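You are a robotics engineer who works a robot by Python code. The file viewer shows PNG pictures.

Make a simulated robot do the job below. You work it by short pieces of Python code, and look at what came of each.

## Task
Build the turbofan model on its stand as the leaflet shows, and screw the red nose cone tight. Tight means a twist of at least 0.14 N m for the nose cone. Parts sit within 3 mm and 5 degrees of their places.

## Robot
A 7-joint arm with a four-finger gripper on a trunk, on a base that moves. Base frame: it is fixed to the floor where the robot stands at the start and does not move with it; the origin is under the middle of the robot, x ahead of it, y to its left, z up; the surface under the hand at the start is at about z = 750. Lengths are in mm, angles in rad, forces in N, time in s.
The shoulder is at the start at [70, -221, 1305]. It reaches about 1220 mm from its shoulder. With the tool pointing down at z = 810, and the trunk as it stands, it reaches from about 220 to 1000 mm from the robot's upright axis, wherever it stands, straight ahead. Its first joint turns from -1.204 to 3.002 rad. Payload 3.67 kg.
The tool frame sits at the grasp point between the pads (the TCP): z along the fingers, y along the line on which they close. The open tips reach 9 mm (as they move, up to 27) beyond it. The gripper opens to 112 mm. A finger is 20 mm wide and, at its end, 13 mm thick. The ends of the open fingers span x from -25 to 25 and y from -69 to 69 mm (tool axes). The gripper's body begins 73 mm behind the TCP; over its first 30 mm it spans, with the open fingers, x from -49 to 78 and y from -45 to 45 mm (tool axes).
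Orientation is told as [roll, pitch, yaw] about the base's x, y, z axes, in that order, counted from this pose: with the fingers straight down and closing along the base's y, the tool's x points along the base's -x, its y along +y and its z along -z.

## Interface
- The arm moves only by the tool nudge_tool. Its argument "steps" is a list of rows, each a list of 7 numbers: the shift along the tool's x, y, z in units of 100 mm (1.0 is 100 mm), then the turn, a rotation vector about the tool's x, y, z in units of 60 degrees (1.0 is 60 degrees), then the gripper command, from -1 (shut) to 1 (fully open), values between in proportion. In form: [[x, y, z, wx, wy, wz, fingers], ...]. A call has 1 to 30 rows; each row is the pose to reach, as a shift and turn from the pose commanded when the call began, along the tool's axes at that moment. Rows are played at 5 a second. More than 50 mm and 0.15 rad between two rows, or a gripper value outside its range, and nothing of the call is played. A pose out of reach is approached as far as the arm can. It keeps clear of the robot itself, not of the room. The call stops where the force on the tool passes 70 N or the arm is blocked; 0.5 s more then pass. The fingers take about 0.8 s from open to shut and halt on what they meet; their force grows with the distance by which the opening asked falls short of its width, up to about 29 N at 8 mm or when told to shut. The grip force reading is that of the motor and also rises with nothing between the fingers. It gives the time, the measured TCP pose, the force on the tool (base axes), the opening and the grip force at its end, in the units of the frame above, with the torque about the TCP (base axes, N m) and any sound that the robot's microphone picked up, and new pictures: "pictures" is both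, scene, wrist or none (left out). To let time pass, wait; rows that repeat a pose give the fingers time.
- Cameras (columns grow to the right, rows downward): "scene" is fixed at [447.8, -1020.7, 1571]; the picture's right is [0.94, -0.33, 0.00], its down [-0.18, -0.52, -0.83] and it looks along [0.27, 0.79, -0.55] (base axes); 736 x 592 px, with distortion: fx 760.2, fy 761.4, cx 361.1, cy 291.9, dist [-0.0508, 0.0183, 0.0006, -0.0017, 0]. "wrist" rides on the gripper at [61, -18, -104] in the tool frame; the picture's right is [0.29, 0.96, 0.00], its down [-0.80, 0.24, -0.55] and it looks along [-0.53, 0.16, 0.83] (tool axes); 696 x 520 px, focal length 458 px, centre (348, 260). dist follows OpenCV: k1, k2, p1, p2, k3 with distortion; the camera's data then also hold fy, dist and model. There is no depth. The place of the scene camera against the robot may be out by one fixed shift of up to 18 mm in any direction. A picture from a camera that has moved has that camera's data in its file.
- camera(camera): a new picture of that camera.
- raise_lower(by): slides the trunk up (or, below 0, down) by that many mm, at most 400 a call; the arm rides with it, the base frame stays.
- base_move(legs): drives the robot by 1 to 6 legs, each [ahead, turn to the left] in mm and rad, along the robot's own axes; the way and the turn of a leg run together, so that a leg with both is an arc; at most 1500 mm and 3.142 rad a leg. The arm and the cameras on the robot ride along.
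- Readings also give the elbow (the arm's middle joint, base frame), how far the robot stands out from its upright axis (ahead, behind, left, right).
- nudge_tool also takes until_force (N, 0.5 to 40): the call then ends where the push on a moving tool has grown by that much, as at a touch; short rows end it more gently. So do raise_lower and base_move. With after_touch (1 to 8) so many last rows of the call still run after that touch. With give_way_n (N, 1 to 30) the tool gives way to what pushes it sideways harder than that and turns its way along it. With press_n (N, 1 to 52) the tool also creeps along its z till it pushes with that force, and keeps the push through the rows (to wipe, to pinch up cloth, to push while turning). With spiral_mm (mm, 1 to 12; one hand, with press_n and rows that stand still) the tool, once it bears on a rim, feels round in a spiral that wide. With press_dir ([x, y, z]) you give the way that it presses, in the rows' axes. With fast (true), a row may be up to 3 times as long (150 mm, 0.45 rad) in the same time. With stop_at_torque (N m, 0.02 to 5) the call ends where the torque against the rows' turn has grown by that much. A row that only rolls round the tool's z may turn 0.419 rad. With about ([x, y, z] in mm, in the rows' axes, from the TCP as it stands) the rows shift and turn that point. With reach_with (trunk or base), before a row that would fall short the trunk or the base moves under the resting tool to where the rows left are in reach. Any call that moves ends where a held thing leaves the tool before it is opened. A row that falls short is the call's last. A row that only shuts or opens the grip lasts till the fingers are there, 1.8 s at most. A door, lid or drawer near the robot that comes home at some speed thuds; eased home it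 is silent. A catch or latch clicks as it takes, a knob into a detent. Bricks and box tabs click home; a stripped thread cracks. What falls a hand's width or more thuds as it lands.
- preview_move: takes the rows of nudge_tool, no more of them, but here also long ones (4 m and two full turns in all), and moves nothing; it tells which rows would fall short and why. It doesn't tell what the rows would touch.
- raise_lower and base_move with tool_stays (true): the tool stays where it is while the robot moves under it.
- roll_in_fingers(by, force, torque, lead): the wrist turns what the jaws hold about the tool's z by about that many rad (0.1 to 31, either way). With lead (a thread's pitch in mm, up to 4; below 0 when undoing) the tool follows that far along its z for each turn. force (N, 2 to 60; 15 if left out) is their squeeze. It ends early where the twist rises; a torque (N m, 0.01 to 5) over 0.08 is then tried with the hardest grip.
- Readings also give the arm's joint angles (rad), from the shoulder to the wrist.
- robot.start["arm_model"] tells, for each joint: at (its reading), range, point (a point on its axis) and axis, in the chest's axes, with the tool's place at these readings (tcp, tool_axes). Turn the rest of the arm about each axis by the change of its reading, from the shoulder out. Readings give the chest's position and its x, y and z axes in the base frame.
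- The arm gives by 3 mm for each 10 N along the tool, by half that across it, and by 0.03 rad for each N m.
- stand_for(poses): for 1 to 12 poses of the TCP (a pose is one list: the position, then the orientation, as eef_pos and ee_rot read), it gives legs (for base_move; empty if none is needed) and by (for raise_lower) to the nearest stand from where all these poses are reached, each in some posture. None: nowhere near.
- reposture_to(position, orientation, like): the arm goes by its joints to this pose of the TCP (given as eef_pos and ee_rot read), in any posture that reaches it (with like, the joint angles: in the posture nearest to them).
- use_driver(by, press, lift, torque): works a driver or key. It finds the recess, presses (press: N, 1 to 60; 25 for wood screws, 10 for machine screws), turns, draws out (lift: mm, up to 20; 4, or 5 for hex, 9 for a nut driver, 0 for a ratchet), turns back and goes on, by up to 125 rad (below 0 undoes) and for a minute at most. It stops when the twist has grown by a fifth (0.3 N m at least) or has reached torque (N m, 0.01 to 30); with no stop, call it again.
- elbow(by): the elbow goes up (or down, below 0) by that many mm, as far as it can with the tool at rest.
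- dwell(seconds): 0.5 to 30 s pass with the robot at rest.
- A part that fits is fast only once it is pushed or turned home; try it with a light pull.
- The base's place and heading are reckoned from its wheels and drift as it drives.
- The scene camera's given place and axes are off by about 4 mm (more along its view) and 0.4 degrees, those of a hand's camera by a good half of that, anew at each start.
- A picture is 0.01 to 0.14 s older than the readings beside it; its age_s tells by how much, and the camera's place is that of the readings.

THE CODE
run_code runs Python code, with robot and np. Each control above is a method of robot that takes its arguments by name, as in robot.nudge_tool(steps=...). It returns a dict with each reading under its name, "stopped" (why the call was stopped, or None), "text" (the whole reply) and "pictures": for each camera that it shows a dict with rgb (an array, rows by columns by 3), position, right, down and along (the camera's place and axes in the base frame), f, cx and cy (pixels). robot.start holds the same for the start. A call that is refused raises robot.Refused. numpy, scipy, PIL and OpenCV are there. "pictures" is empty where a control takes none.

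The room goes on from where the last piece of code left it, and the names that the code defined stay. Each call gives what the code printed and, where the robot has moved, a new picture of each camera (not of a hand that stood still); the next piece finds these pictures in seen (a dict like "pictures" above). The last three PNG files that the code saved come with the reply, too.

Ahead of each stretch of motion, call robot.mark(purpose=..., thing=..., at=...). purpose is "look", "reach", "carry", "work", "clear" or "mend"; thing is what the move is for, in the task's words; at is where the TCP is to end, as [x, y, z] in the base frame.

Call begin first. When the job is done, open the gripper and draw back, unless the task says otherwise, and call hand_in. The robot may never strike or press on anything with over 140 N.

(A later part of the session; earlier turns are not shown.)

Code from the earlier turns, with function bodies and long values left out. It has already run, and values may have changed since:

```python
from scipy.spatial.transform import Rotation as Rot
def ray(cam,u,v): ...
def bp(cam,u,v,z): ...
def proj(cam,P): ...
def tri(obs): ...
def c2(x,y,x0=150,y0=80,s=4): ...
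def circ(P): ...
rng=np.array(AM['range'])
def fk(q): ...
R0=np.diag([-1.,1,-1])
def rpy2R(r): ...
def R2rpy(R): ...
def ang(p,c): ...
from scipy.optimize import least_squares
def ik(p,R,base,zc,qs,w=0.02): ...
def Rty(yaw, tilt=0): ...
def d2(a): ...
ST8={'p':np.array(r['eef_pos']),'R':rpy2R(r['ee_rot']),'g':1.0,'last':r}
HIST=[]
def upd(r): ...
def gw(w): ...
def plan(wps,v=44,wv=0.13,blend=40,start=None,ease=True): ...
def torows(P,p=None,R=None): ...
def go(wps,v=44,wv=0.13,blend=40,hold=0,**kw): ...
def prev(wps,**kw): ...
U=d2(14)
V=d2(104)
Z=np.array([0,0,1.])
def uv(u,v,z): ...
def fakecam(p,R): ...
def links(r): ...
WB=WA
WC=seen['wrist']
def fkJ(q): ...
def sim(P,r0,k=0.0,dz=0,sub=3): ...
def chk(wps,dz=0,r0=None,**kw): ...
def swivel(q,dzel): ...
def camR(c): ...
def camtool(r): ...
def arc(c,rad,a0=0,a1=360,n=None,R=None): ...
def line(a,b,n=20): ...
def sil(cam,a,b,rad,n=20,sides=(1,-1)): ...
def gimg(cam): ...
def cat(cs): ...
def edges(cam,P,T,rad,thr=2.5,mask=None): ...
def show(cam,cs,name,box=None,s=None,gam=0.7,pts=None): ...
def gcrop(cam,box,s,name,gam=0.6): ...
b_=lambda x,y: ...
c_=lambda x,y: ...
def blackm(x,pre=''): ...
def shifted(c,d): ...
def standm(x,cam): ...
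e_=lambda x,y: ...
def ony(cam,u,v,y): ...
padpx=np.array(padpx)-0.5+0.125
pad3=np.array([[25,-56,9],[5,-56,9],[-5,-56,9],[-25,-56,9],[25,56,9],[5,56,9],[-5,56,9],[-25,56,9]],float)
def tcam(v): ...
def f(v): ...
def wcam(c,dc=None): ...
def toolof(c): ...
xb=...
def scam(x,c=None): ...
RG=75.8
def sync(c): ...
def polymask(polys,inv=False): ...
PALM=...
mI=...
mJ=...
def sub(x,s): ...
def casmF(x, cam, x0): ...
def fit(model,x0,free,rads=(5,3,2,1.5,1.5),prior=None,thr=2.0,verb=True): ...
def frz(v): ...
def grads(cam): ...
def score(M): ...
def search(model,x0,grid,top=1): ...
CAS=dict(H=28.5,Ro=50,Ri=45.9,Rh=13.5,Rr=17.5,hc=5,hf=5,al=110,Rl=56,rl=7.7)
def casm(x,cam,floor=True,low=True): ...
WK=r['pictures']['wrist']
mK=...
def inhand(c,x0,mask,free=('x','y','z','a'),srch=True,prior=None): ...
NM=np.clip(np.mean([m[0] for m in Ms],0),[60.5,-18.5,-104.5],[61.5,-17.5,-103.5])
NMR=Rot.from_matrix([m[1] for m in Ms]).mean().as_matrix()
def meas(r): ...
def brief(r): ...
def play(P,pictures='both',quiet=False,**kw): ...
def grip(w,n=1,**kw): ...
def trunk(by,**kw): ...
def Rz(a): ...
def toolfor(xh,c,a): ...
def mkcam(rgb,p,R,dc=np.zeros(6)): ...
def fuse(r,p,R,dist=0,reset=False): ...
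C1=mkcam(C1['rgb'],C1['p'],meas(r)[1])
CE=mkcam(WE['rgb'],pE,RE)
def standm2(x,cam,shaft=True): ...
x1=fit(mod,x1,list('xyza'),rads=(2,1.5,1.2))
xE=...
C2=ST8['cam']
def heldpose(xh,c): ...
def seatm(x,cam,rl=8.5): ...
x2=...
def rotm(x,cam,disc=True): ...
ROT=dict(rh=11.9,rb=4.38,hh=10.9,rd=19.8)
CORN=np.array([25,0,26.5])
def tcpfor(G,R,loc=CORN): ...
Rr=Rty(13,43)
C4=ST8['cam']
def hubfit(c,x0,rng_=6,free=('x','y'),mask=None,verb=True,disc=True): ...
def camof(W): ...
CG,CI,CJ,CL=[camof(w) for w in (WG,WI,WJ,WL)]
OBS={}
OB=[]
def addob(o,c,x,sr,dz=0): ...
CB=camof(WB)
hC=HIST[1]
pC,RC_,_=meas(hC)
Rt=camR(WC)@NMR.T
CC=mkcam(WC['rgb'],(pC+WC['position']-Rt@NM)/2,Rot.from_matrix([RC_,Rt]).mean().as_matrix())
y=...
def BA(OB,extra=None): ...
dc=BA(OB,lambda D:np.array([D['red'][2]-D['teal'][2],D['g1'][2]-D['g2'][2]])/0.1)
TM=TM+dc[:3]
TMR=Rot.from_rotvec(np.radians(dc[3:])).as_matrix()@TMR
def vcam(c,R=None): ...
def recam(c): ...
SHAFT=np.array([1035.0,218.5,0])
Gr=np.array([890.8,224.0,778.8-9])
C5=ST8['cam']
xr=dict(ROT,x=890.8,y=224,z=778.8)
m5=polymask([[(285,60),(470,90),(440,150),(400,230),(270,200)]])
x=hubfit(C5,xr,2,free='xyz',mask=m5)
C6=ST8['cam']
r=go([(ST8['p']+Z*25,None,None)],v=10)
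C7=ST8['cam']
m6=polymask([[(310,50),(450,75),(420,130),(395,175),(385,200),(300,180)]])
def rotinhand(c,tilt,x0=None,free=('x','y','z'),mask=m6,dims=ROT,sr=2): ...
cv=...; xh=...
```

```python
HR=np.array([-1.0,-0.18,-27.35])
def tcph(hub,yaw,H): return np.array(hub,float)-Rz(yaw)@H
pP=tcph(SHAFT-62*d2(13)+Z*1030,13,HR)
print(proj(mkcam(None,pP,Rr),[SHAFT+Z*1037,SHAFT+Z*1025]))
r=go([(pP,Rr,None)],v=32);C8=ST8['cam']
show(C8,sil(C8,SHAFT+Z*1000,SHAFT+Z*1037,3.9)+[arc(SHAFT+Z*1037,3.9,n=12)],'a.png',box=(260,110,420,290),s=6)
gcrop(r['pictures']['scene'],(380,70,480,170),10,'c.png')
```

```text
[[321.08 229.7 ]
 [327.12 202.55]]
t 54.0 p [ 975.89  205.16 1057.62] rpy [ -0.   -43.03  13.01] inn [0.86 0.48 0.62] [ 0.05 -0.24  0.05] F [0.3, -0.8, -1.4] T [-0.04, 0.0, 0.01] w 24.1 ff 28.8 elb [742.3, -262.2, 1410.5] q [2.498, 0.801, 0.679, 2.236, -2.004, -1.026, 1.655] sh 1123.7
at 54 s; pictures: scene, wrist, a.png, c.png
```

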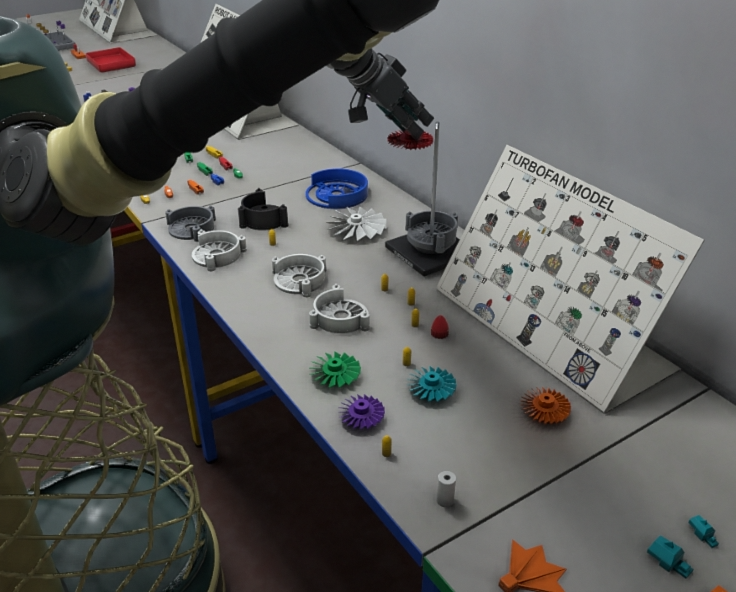

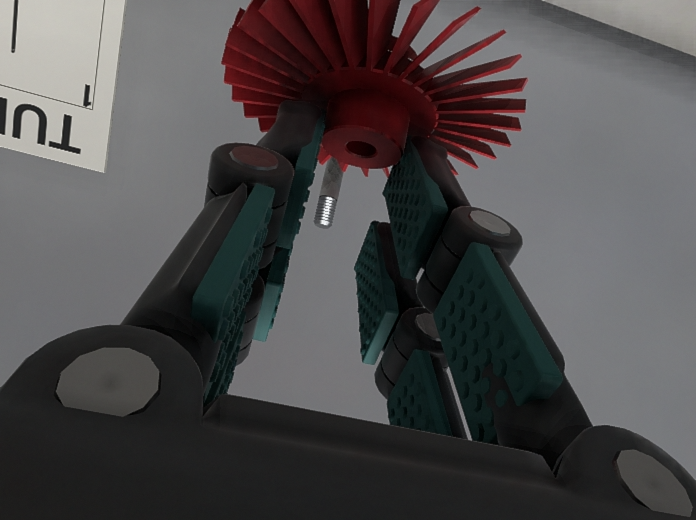

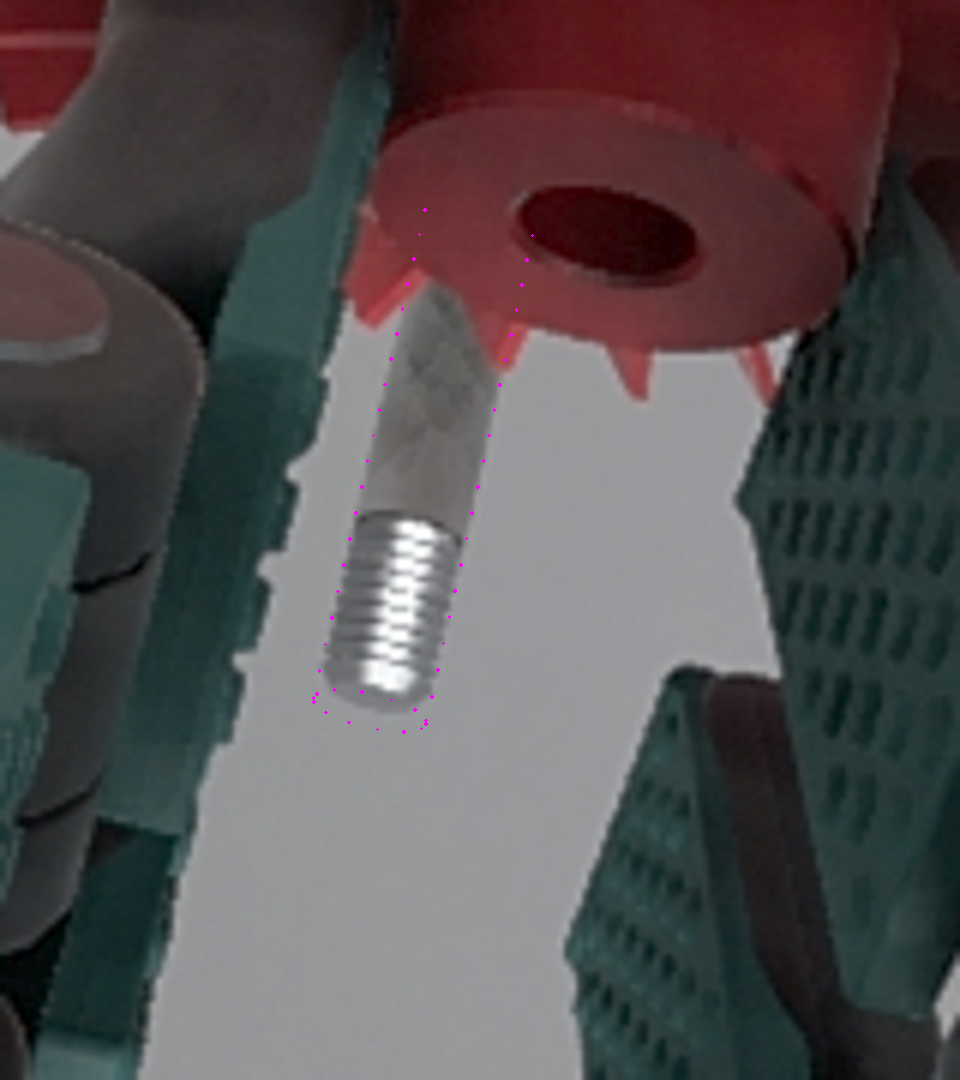

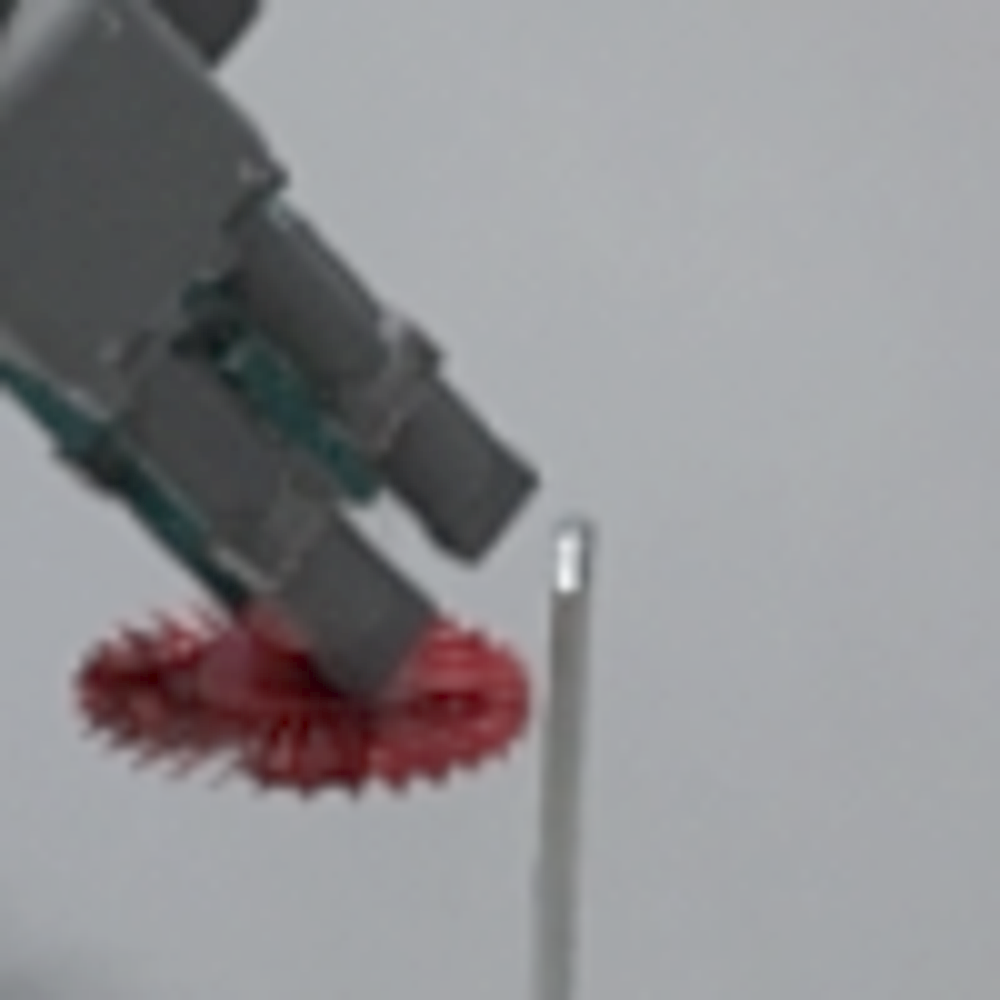

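```python
ZT=1036.3
p1_=tcph(SHAFT-50*d2(13)+Z*(ZT+29+14),13,HR);p2_=tcph(SHAFT+Z*(ZT+29+7),13,HR)
r=go([(p1_,Rr,None),(p2_,Rr,None)],v=20,blend=20)
gcrop(r['pictures']['scene'],(380,60,490,170),9,'b.png')
r=go([(tcph(SHAFT+Z*(ZT-8),13,HR),Rr,None)],v=3,until_force=3);C9=ST8['cam']
gcrop(C9,(230,60,480,300),4,'a.png');gcrop(r['pictures']['scene'],(380,60,490,170),9,'c.png')
```

```text
t 55.8 p [1035.97  219.05 1099.48] rpy [ -0.01 -43.02  13.01] inn [ 0.1   0.43 -0.5 ] [ 0.   -0.17  0.06] F [0.1, 0.0, 0.4] T [0.0, -0.02, -0.01] w 24.1 ff 28.8 elb [746.4, -244.3, 1426.3] q [2.498, 0.763, 0.696, 2.072, -1.883, -0.976, 1.503] sh 1126.0
t 59.4 p [1035.94  218.78 1055.91] rpy [ -0.   -43.02  13.  ] inn [ 0.02 -0.41  0.85] [ 0.03 -0.15  0.04] F [-0.3, -0.3, -0.5] T [0.01, 0.0, 0.0] w 24.1 ff 28.6 elb [762.2, -237.6, 1407.8] q [2.438, 0.763, 0.681, 2.093, -1.977, -0.96, 1.578] sh 1126.2
at 59 s; pictures: scene, wrist, b.png, a.png, c.png
```

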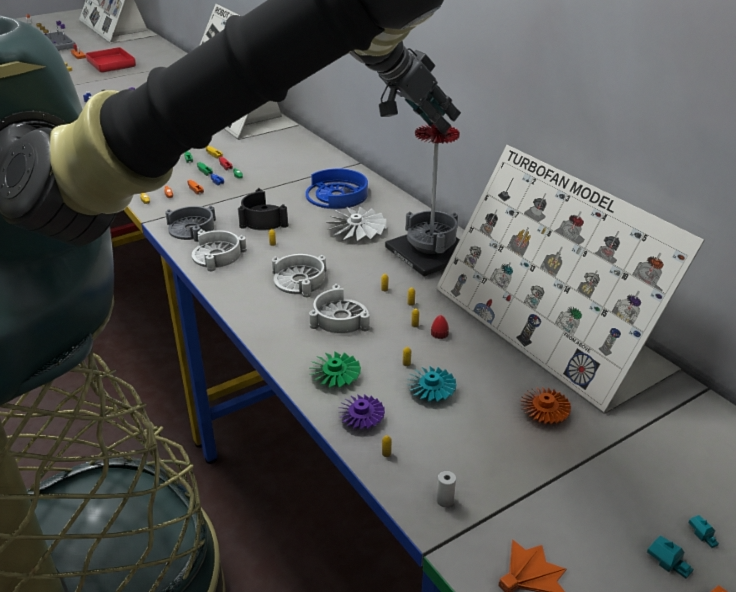

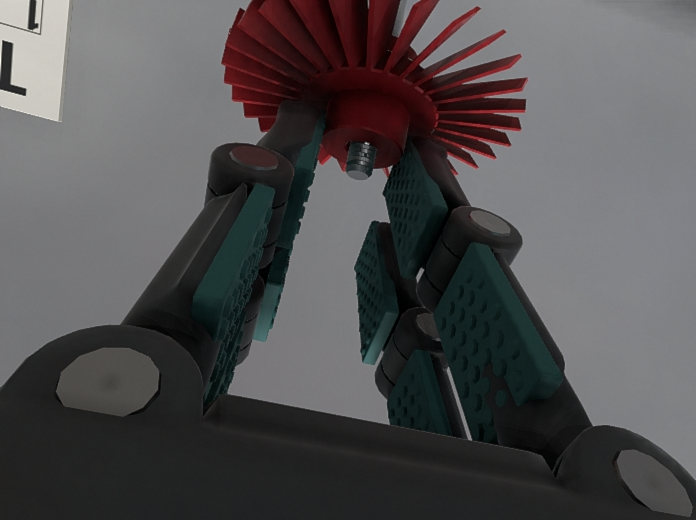

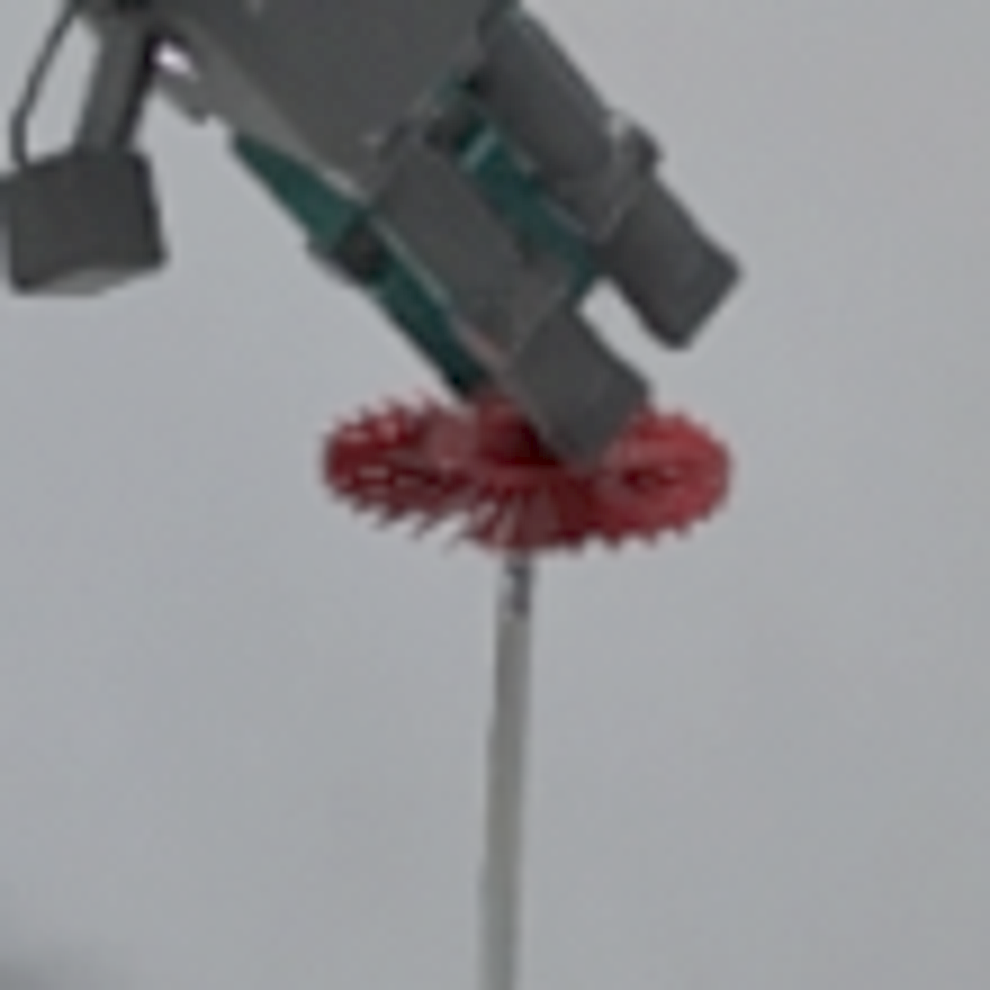

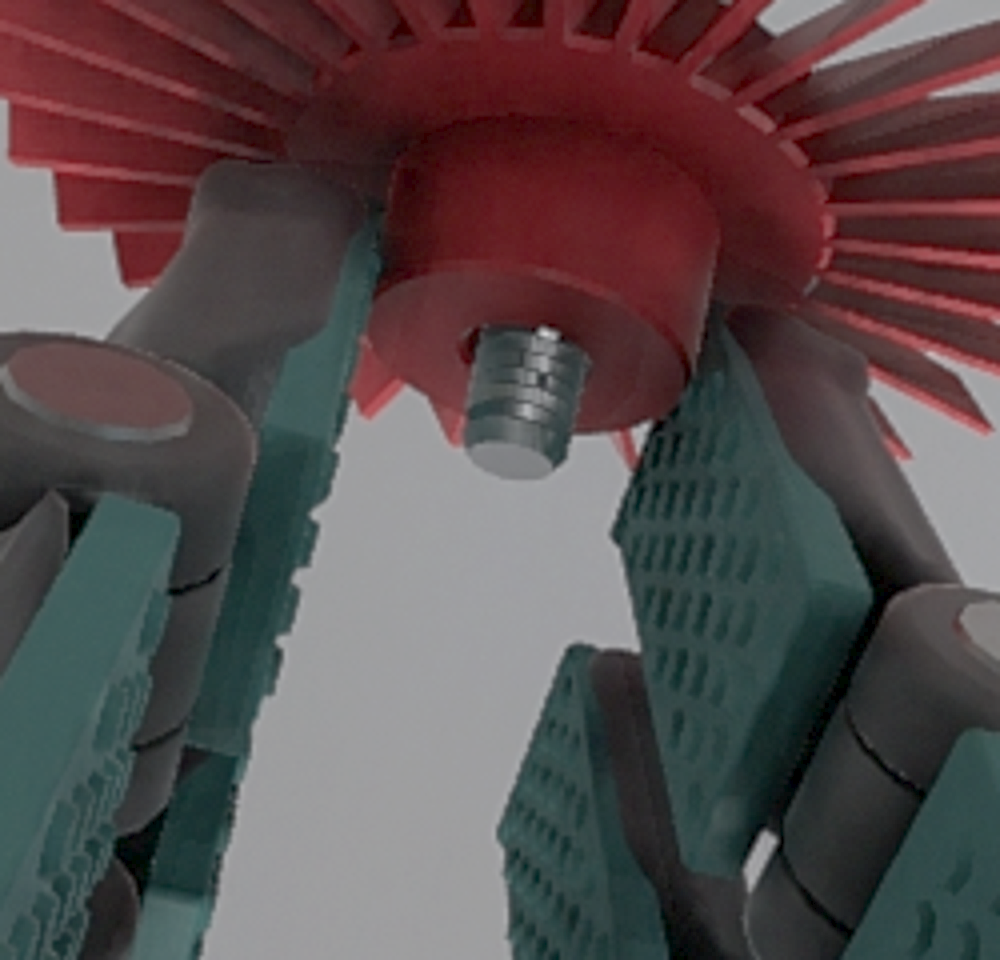

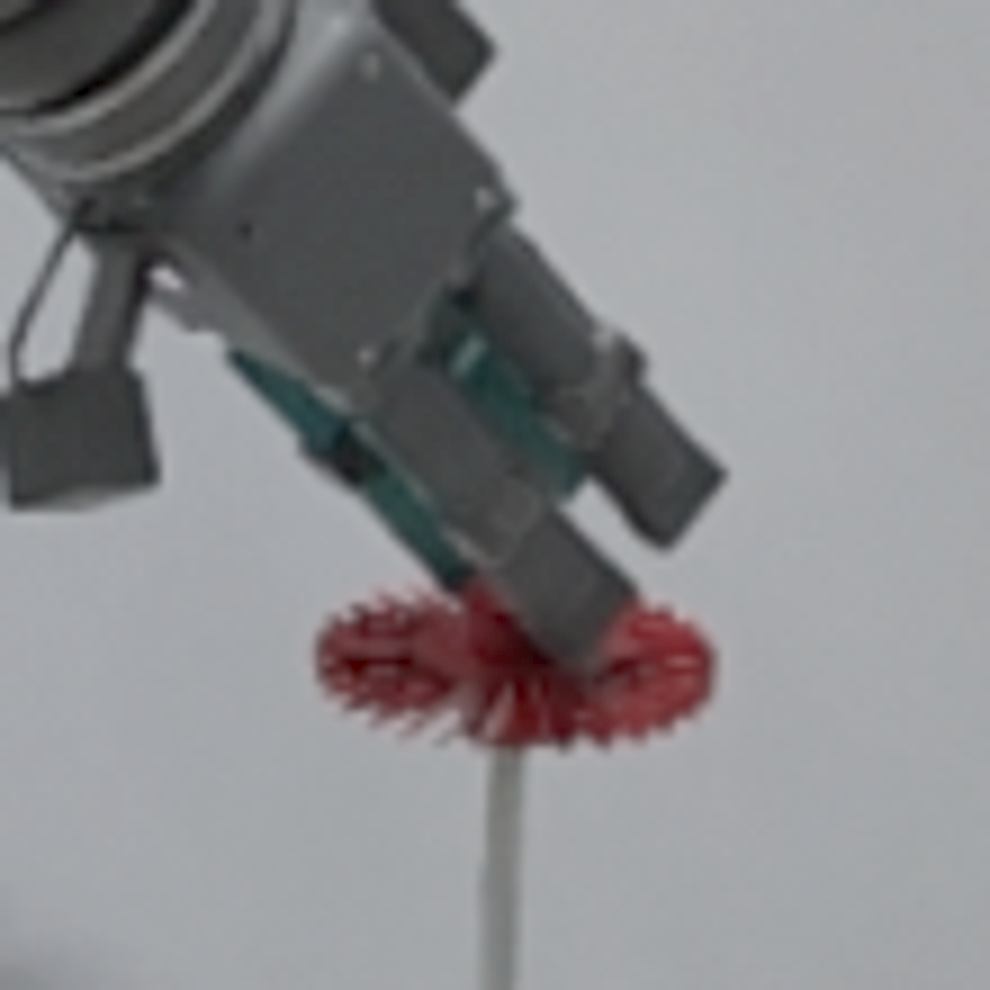

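```python
r=trunk(-207,until_force=4);C10=ST8['cam'];print('hub top z',ST8['p'][2]+HR[2])
gcrop(C10,(0,0,696,520),2,'a.png');gcrop(robot.camera(camera='scene')['pictures']['scene'],(360,140,480,280),8,'c.png')
```

```text
t 73.0 p [1035.52  218.01  850.45] rpy [  0.07 -43.13  13.03] inn [-0.42 -0.77  1.55] [ 0.08 -0.1   0.08] F [-0.4, 0.4, 1.0] T [0.01, 0.0, 0.0] w 24.1 ff 28.8 elb [763.5, -242.5, 1202.9] q [2.438, 0.766, 0.682, 2.094, -1.979, -0.962, 1.578] sh 921.9
   > stopped: the force on the tool changed by as much as was asked; the commanded pose is now the measured one
hub top z 823.099415875121
at 73 s; pictures: scene, wrist, a.png, c.png
```

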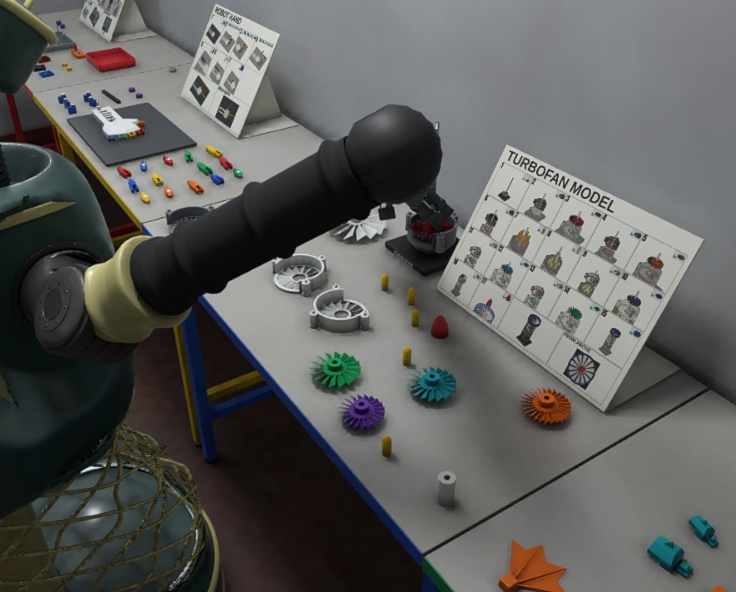

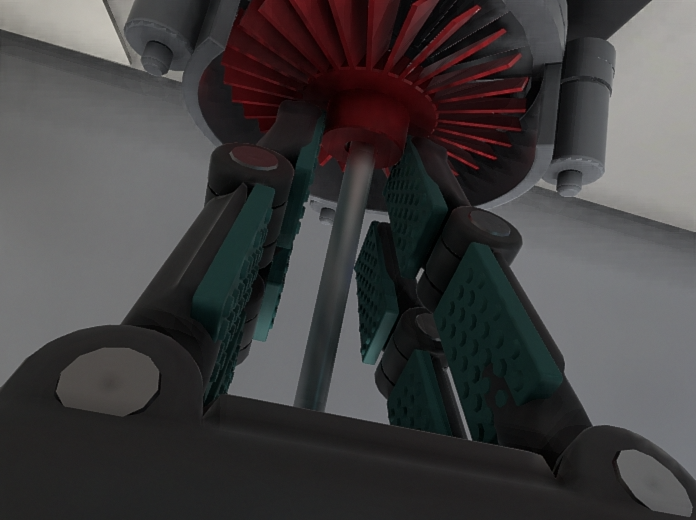

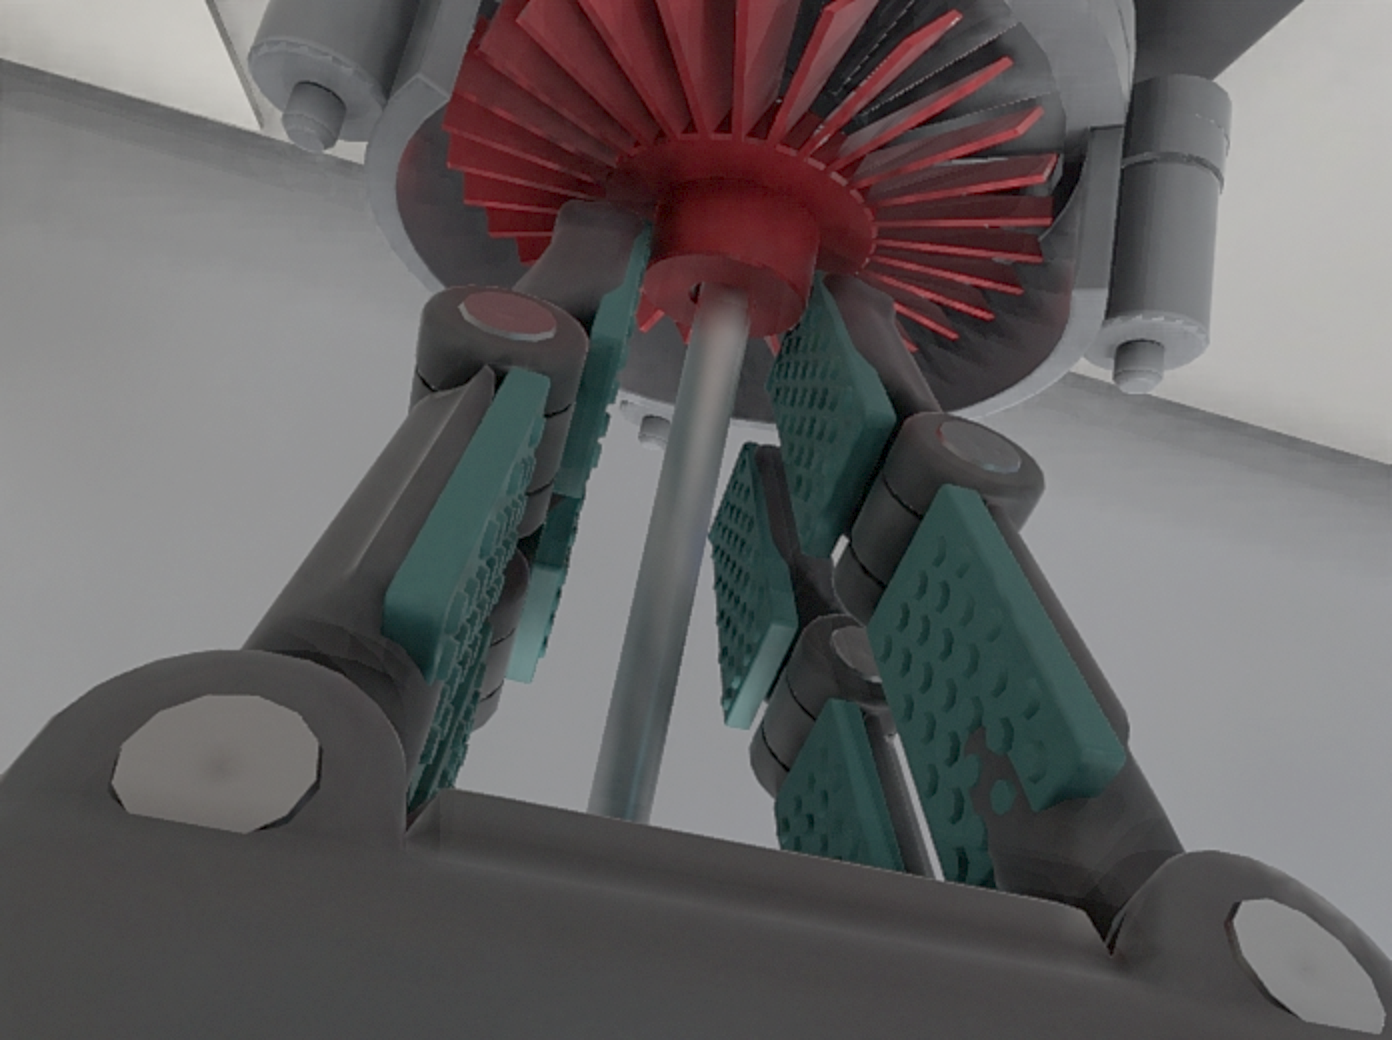

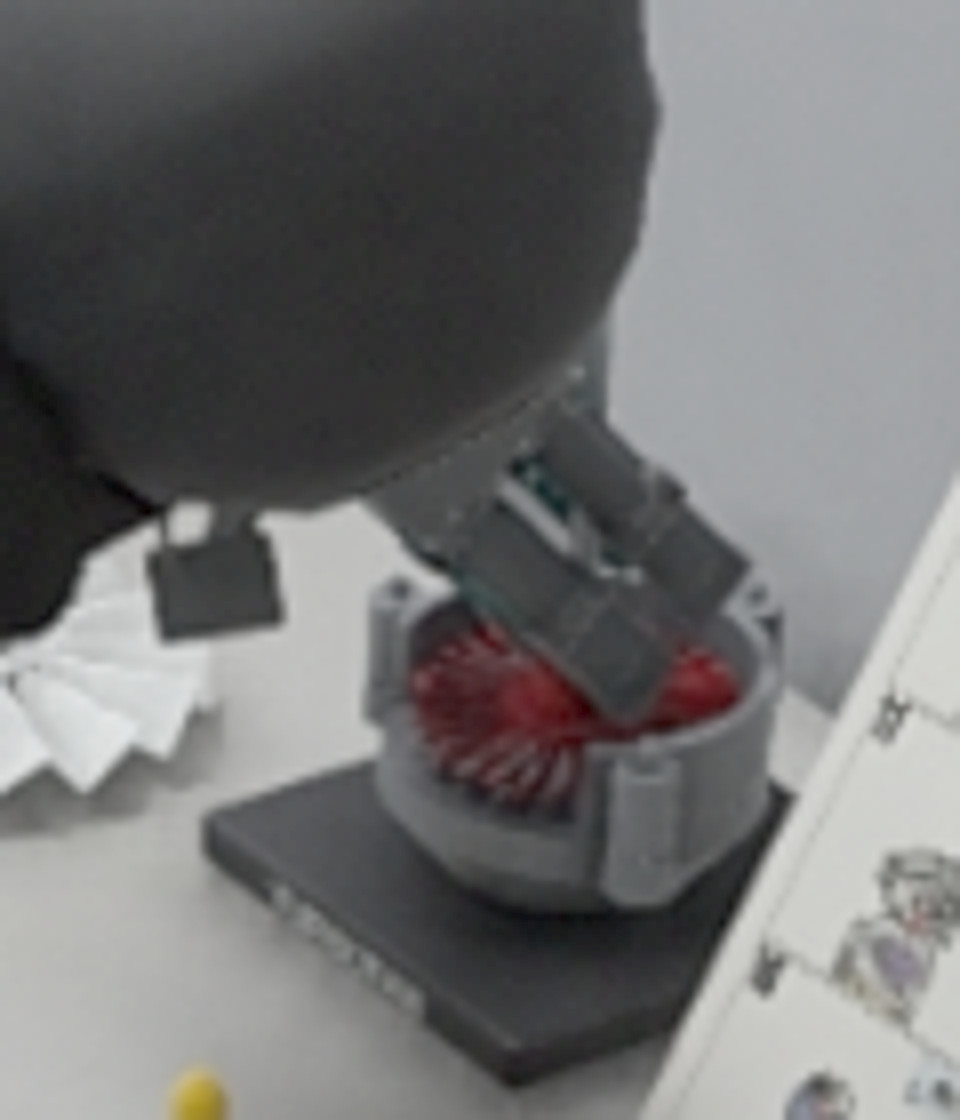

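```python
def chk(wps,dz=0,r0=None,**kw):
    P=plan(wps,**kw);o=sim(P,r0 or ST8['last'],0.01,dz)
    E=np.array([x[1] for x in o]);i=E[:,2].argmax();j=E[:,2].argmin();Q=np.array([x[0] for x in o]);f=lambda e:(round(e@U),round(e@V),round(e[2]))
    print(len(P),'rows; elbow max',f(E[i]),'min',f(E[j]),'end',f(E[-1]),'q',o[-1][0],'margins',np.minimum(Q-rng[:,0],rng[:,1]-Q).min(0),'err',max(x[2] for x in o).round(1))
    return o
cA=np.array([582,494,0.]);aA=25.6
pgA=cA+RG*d2(aA+110);RgA=Rty(aA+110-180)
pT,RT=toolfor(dict(x=76.2,y=0,z=-31.5,a=70),SHAFT+Z*1056,13)
back=ST8['p']-80*ST8['R'][:,2]
for dz in (0,100,200):
    print(dz);chk([(back,None,None),(pgA+Z*870,RgA,1),(pgA+Z*782,RgA,1)],dz)
    chk([(back,None,None),(pgA+Z*870,RgA,1),(pgA+Z*782,RgA,1),(pgA+Z*900,RgA,1),(pT+[-100,60,0],RT,1),(pT,RT,1)],dz)
```

```text
0
19 rows; elbow max (707, -142, 1307) min (668, -424, 1207) end (722, 9, 1269) q [ 2.34 -0.07  1.16  2.   -0.92 -0.94  2.86] margins [0.41 0.33 1.33 0.3  0.91 0.81 0.14] err 0.0
34 rows; elbow max (705, -156, 1307) min (668, -425, 1208) end (711, -319, 1247) q [ 2.4   0.57  1.05  1.46 -0.9  -1.65  2.13] margins [0.41 0.35 1.3  0.3  0.91 0.36 0.16] err 0.0
100
19 rows; elbow max (762, -218, 1334) min (710, -415, 1266) end (783, 32, 1277) q [ 2.12 -0.1   1.13  2.01 -1.2  -0.94  3.  ] margins [0.56 0.3  1.32 0.24 0.68 0.81 0.  ] err 0.0
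34 rows; elbow max (765, -205, 1334) min (710, -415, 1266) end (740, -348, 1291) q [ 2.27  0.64  1.12  1.6  -1.03 -1.57  2.22] margins [0.56 0.33 1.29 0.24 0.69 0.44 0.  ] err 0.0
200
19 rows; elbow max (786, -304, 1351) min (831, 35, 1268) end (827, 46, 1270) q [ 1.9  -0.11  1.08  1.98 -1.45 -0.97  3.  ] margins [0.75 0.29 1.32 0.24 0.47 0.76 0.  ] err 0.0
34 rows; elbow max (794, -215, 1388) min (833, 31, 1267) end (756, -357, 1357) q [ 2.19  0.67  1.06  1.69 -1.1  -1.44  2.26] margins [0.75 0.31 1.32 0.24 0.47 0.57 0.  ] err 0.0
at 73 s; pictures: none, as the robot has not moved
```

```python
def release_to(w,retreat,wps,thing,nxt,at,v=44,rv=12,blend=60):
    robot.mark(purpose="clear",thing=thing,at=np.array(retreat[-1][0]).tolist())
    grip(w,pictures='none')
    P=plan(retreat,v=rv,ease=False,blend=8);P+=plan(wps,v=v,start=P[-1],blend=blend)
    robot.mark(purpose="reach",thing=nxt,at=np.array(at).tolist())
    return play(P)
zb=-ST8['R'][:,2]
r=release_to(38,[(ST8['p']+zb*36,None,gw(38))],[(ST8['p']+zb*100,None,gw(45)),(pgA+Z*860,RgA,1)],"red rotor","second grey casing",pgA+Z*782,v=40)
C11=ST8['cam']
def casfit(c,x0,rng_=6,mask=None,arng=(-3,0,3),zfree=True):
    mod=lambda x:[(c,casm(x,c))+(() if mask is None else (mask,))]
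    x=search(mod,x0,{'x':np.arange(-rng_,rng_+.1,1),'y':np.arange(-rng_,rng_+.1,1),'a':list(arng)})
    return fit(mod,x,list('xyza' if zfree else 'xya'),rads=(3,2,1.5,1.2),thr=1.2)
mOpen=polymask([PALM,[(0,100),(75,60),(145,70),(142,255),(100,290),(100,330),(0,380)],[(565,198),(605,205),(696,300),(696,470),(540,455),(480,330),(512,282),(527,258)]],inv=True)
xg=casfit(C11,dict(CAS,x=582,y=494,z=749.5,a=25.6),mask=mOpen);show(C11,casm(xg,C11),'a.png',gam=0.6)
```

```text
t 74.3 p [1035.66  217.86  850.79] rpy [  0.09 -43.08  13.02] inn [ 0.38 -0.41  0.95] [0.01 0.11 0.  ] F [0.2, 0.1, 0.2] T [0.0, 0.0, -0.01] w 38.1 ff 0.0 elb [761.3, -239.6, 1200.3] q [2.438, 0.766, 0.681, 2.094, -1.979, -0.96, 1.578] sh 922.0
   > mean force: [-0.18, 0.2, 0.4]
t 78.8 p [528.38 547.98 859.22] rpy [  0.08  -0.1  -44.42] inn [ 0.7   1.23 -1.02] [-0.03 -0.36 -0.05] F [-0.2, -0.1, -0.9] T [-0.02, 0.03, 0.01] w 110.5 ff 0.0 elb [663.4, 151.4, 1316.2] q [2.461, -0.04, 1.189, 1.957, -0.752, -1.009, 2.74] sh 922.0
search [(826, [0.0, 1.0, 0.0]), (798, [0.0, 2.0, 0.0]), (788, [1.0, 1.0, 0.0])]
{'x': (582.04, 0.06), 'y': (495.67, 0.05), 'z': (750.28, 0.09), 'a': (25.4, 0.06)} n 298 / 309 med 0.3
at 79 s; pictures: scene, wrist, a.png
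```

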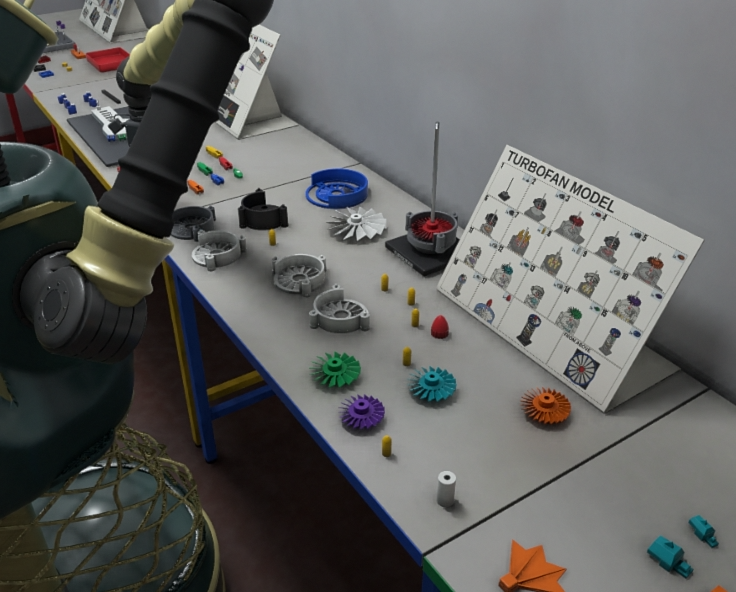

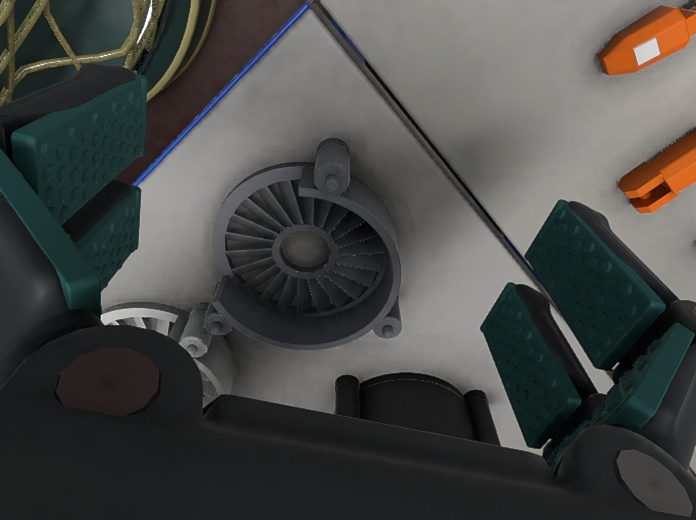

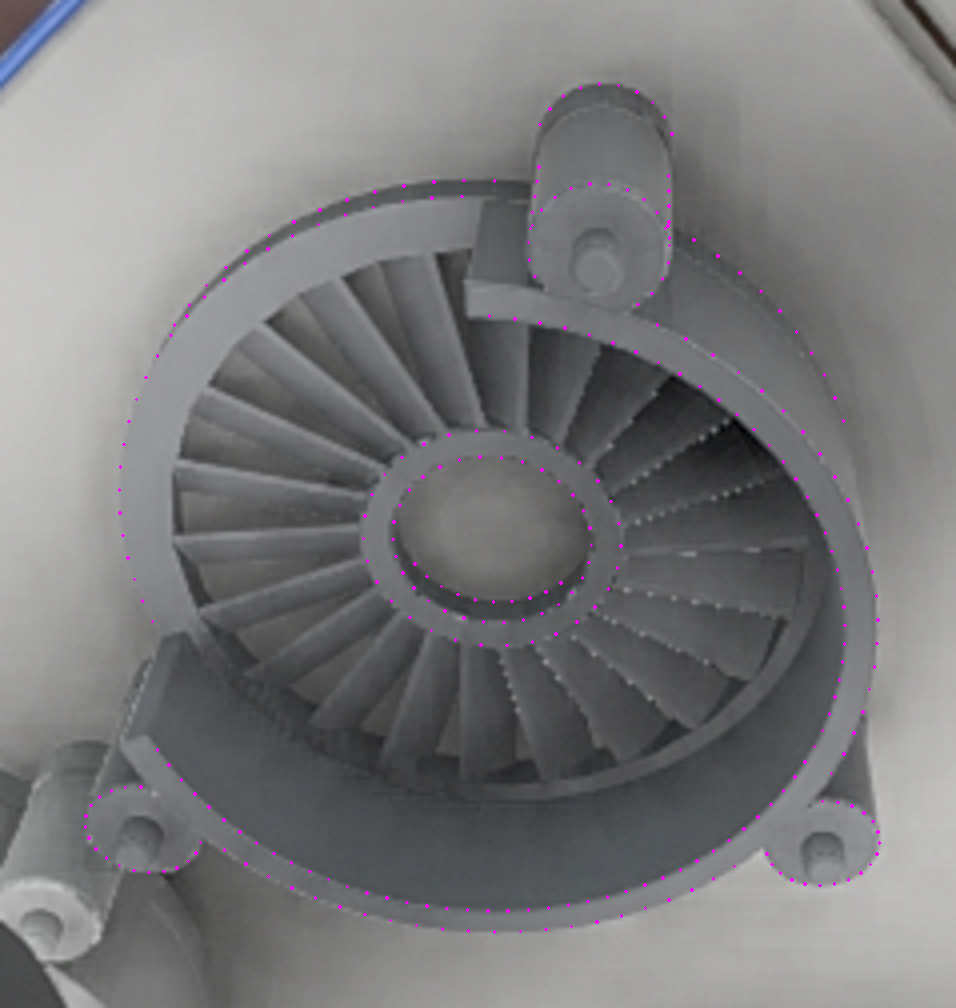

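```python
def pick_casing(xg,lug=110,zt=32.0):
    c=np.array([xg['x'],xg['y'],0]);pg=c+RG*d2(xg['a']+lug);Rg=Rty(xg['a']+lug-180);z0=xg['z']
    r=go([(pg+Z*(z0+xg['H']+42),Rg,gw(33))],v=16,pictures='none',quiet=True)
    r=go([(pg+Z*(z0+zt),Rg,gw(33))],v=6,until_force=3)
    return r
r=pick_casing(xg);C12=ST8['cam']
xh,cv=inhand(C12,dict(CAS,x=76,y=0,z=-32,a=70,rx=0,ry=0),mJ);lugp=np.array([xh['x'],xh['y'],0])+56*d2(xh['a']+110);print('lug',lugp)
if not r['stopped'] and abs(lugp[0]-19.8)<1.5 and abs(lugp[1])<2:
    r=grip(None);C13=ST8['cam']
    xh,cv=inhand(C13,xh,mK)
    show(cv,casm(xh,cv),'a.png',box=(230,200,400,430),gam=0.5)
```

```text
t 82.1 p [528.1 548.5 781.8] rpy [  0.03  -0.04 -44.56] inn [ 0.07 -0.97 -1.19] [-0.04 -0.21  0.15] F [0.2, -0.1, -0.2] T [0.01, -0.02, 0.0] w 33.2 ff 0.1 elb [641.5, 192.6, 1308.5] q [2.466, -0.138, 1.07, 1.991, -0.745, -0.831, 2.724] sh 920.0
search [(297, [-1.0, -1.0, 0.0, 0.0]), (291, [0.0, -1.0, -1.0, 0.0]), (290, [-0.5, -1.0, 0.0, -1.0])]
{'x': (74.79, 0.17), 'y': (-1.1, 0.07), 'z': (-31.71, 0.2), 'a': (69.82, 0.08)} n 115 / 309 med 0.37
lug [18.79 -0.92  0.  ]
t 82.9 p [528.14 548.32 781.54] rpy [  0.05  -0.07 -44.54] inn [ 0.14 -0.57 -0.82] [-0.03 -0.16  0.12] F [0.0, 1.0, 0.9] T [0.0, 0.04, 0.02] w 16.3 ff 28.7 elb [641.5, 192.6, 1308.5] q [2.466, -0.138, 1.07, 1.991, -0.745, -0.831, 2.724] sh 920.0
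   > mean force: [0.07, 0.23, 0.13]
search [(164, [0.0, 0.0, 0.0, 0.0]), (161, [1.5, 0.5, -1.0, 0.0]), (158, [1.0, 0.5, -1.0, 0.0])]
{'x': (75.83, 0.24), 'y': (-0.52, 0.1), 'z': (-32.74, 0.27), 'a': (69.79, 0.1)} n 69 / 309 med 0.24
at 83 s; pictures: scene, wrist, a.png
```

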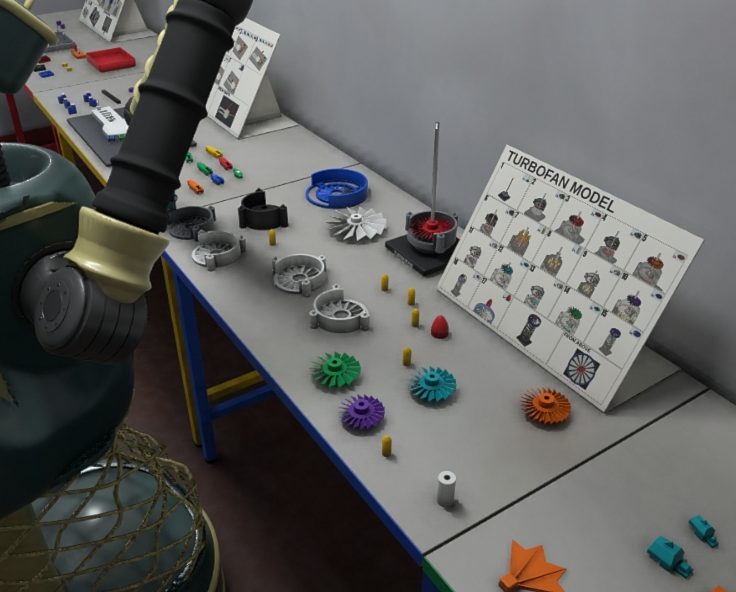

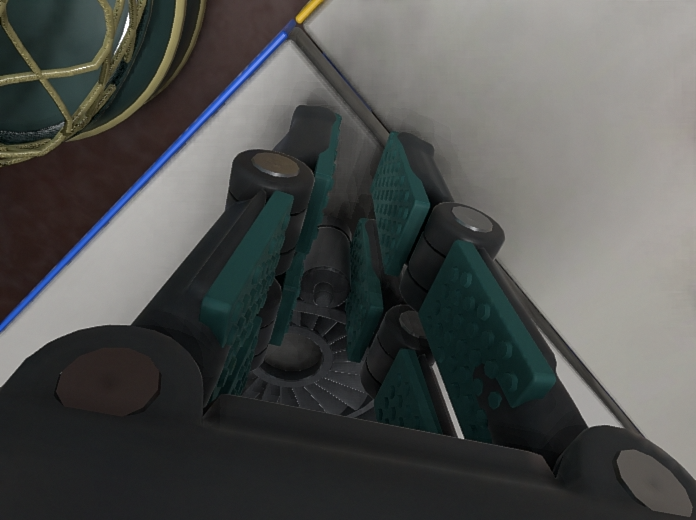

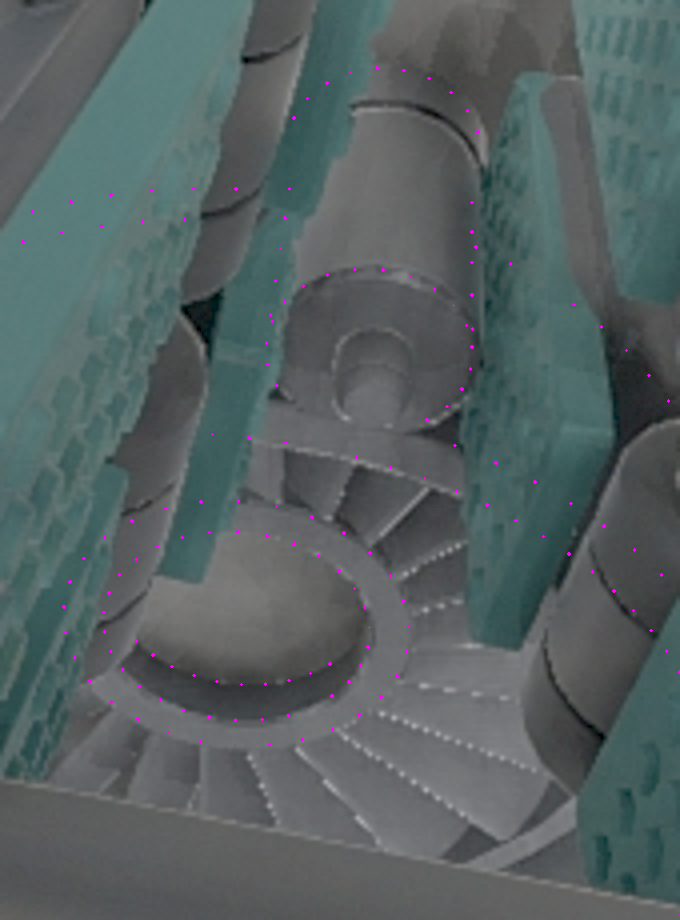

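```python
def inhand2(c,x0,mask,zprior,lug=110):
    cv=vcam(c)
    def full(x):
        y=dict(x);ct=np.array([x['lx'],x['ly'],0])-56*d2(x['a']+lug);y['x'],y['y']=ct[:2];return y
    mod=lambda x:[(cv,casm(full(x),cv),mask)]
    x=dict(x0,lx=19.8,ly=0,z=zprior,a=180-lug,rx=0,ry=0)
    x=search(mod,x,{'lx':np.arange(-2.5,2.6,.25),'a':np.arange(-2,2.1,.5),'z':[-.5,0,.5]})
    x=fit(mod,x,['lx','ly','z','a'],rads=(2,1.5,1.2),thr=1.2,prior={'z':(zprior,0.15),'ly':(0,0.15)});return full(x),cv
xh,cv=inhand2(C13,CAS,mK,-(ST8['p'][2]-750));print(xh['x'],xh['y'])
xk,_=inhand2(WK,CAS,mK,-(781.2-750));print(xk['x'],xk['y'])
pT,RT=toolfor(xh,SHAFT+Z*1052,13)
Go=np.array([1015,-280,770]);
for dz in (0,120,200):
  for yo in (13,-15):
    Ro_=Rty(yo,43);print(dz,yo)
    chk([(ST8['p']+Z*80,None,None),(pT+[-130,80,0],RT,None),(pT,RT,None),(pT-Z*229,RT,None),(pT-Z*200+40*d2(123),RT,None),(uv(900,-50,920),Rty(-20,25),None),(tcpfor(Go,Ro_)+Z*60,Ro_,None),(tcpfor(Go,Ro_),Ro_,None)],dz)
    chk([(ST8['p']+Z*80,None,None),(pT+[-130,80,0],RT,None),(pT,RT,None),(pT-Z*229,RT,None),(pT-Z*200+40*d2(123),RT,None),(uv(900,-50,920),Rty(-20,25),None),(tcpfor(Go,Ro_)+Z*60,Ro_,None),(tcpfor(Go,Ro_),Ro_,None),(tcpfor(Go,Ro_)+Z*100,Ro_,None),(uv(960,-100,1100),Rr,None),(p2_,Rr,None)],dz)
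```

```text
search [(153, [-1.5, -0.5, np.float64(0.5)]), (151, [-1.8, -1.0, np.float64(0.5)]), (148, [-1.2, -0.5, np.float64(0.0)])]
{'lx': (18.61, 0.11), 'ly': (-0.08, 0.09), 'z': (-31.54, 0.13), 'a': (69.29, 0.12)} n 65 / 309 med 0.32
74.60924711120211 -0.7769299961083368
search [(173, [1.0, -0.5, -0.5]), (167, [0.8, -0.5, -0.5]), (167, [0.2, -0.5, 0.0])]
{'lx': (20.0, 0.12), 'ly': (0.03, 0.09), 'z': (-31.22, 0.13), 'a': (69.21, 0.12)} n 64 / 309 med 0.29
75.99852772494539 -0.7371506845326098
0 13
41 rows; elbow max (668, -104, 1338) min (381, -589, 690) end (381, -589, 690) q [ 2.83  2.09  0.85  2.08 -2.03 -1.48  0.24] margins [0.   0.29 1.43 0.21 0.83 0.39 0.29] err 12.0
57 rows; elbow max (667, -102, 1338) min (389, -594, 701) end (631, -429, 1240) q [ 2.59  0.78  0.95  1.87 -1.57 -1.21  1.16] margins [0.   0.29 1.43 0.21 0.85 0.39 0.29] err 15.6
0 -15
41 rows; elbow max (668, -104, 1338) min (399, -606, 731) end (399, -606, 731) q [ 2.82  1.99  0.73  2.16 -2.33 -1.62  0.81] margins [0.   0.29 1.43 0.23 0.53 0.27 0.29] err 24.3
57 rows; elbow max (667, -102, 1338) min (407, -609, 742) end (631, -429, 1240) q [ 2.59  0.78  0.95  1.87 -1.57 -1.21  1.16] margins [0.   0.29 1.43 0.23 0.56 0.27 0.29] err 22.9
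120 13
41 rows; elbow max (694, -122, 1437) min (764, -292, 1317) end (498, -537, 1321) q [ 2.97  0.93 -0.81  2.1  -2.86 -0.15  1.87] margins [0.   0.15 1.55 0.15 0.   0.68 0.21] err 142.9
57 rows; elbow max (476, -78, 1545) min (762, -294, 1318) end (504, 23, 1518) q [ 2.87 -0.25 -0.18  2.01 -2.28  0.22  2.52] margins [0.   0.15 1.55 0.15 0.03 0.68 0.21] err 144.0
120 -15
41 rows; elbow max (694, -122, 1437) min (764, -292, 1317) end (505, -513, 1351) q [ 2.97  0.87 -0.59  2.15 -2.62 -0.55  2.14] margins [0.   0.15 1.55 0.17 0.25 0.68 0.21] err 58.2
57 rows; elbow max (480, -100, 1546) min (762, -294, 1318) end (504, 35, 1515) q [ 2.87 -0.27 -0.2   2.01 -2.19  0.24  2.45] margins [0.   0.13 1.55 0.17 0.28 0.68 0.21] err 56.3
200 13
41 rows; elbow max (672, -286, 1501) min (492, -580, 1330) end (492, -580, 1330) q [ 2.97  1.09 -0.83  2.07 -2.86 -0.26  1.85] margins [0.   0.04 1.65 0.14 0.   0.83 0.16] err 140.8
57 rows; elbow max (509, -128, 1618) min (494, -570, 1349) end (559, -43, 1594) q [ 2.79 -0.09 -0.07  2.07 -2.22 -0.02  2.4 ] margins [0.   0.04 1.65 0.14 0.   0.83 0.16] err 137.7
200 -15
41 rows; elbow max (674, -280, 1502) min (514, -564, 1348) end (514, -564, 1348) q [ 2.91  1.05 -0.55  2.11 -2.72 -0.66  2.12] margins [0.01 0.04 1.65 0.16 0.14 0.83 0.16] err 0.0
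57 rows; elbow max (513, -168, 1615) min (510, -553, 1369) end (560, -54, 1595) q [ 2.79 -0.07 -0.05  2.07 -1.9  -0.04  2.07] margins [0.   0.04 1.65 0.16 0.17 0.83 0.16] err 9.4
at 83 s; pictures: none, as the robot has not moved
```

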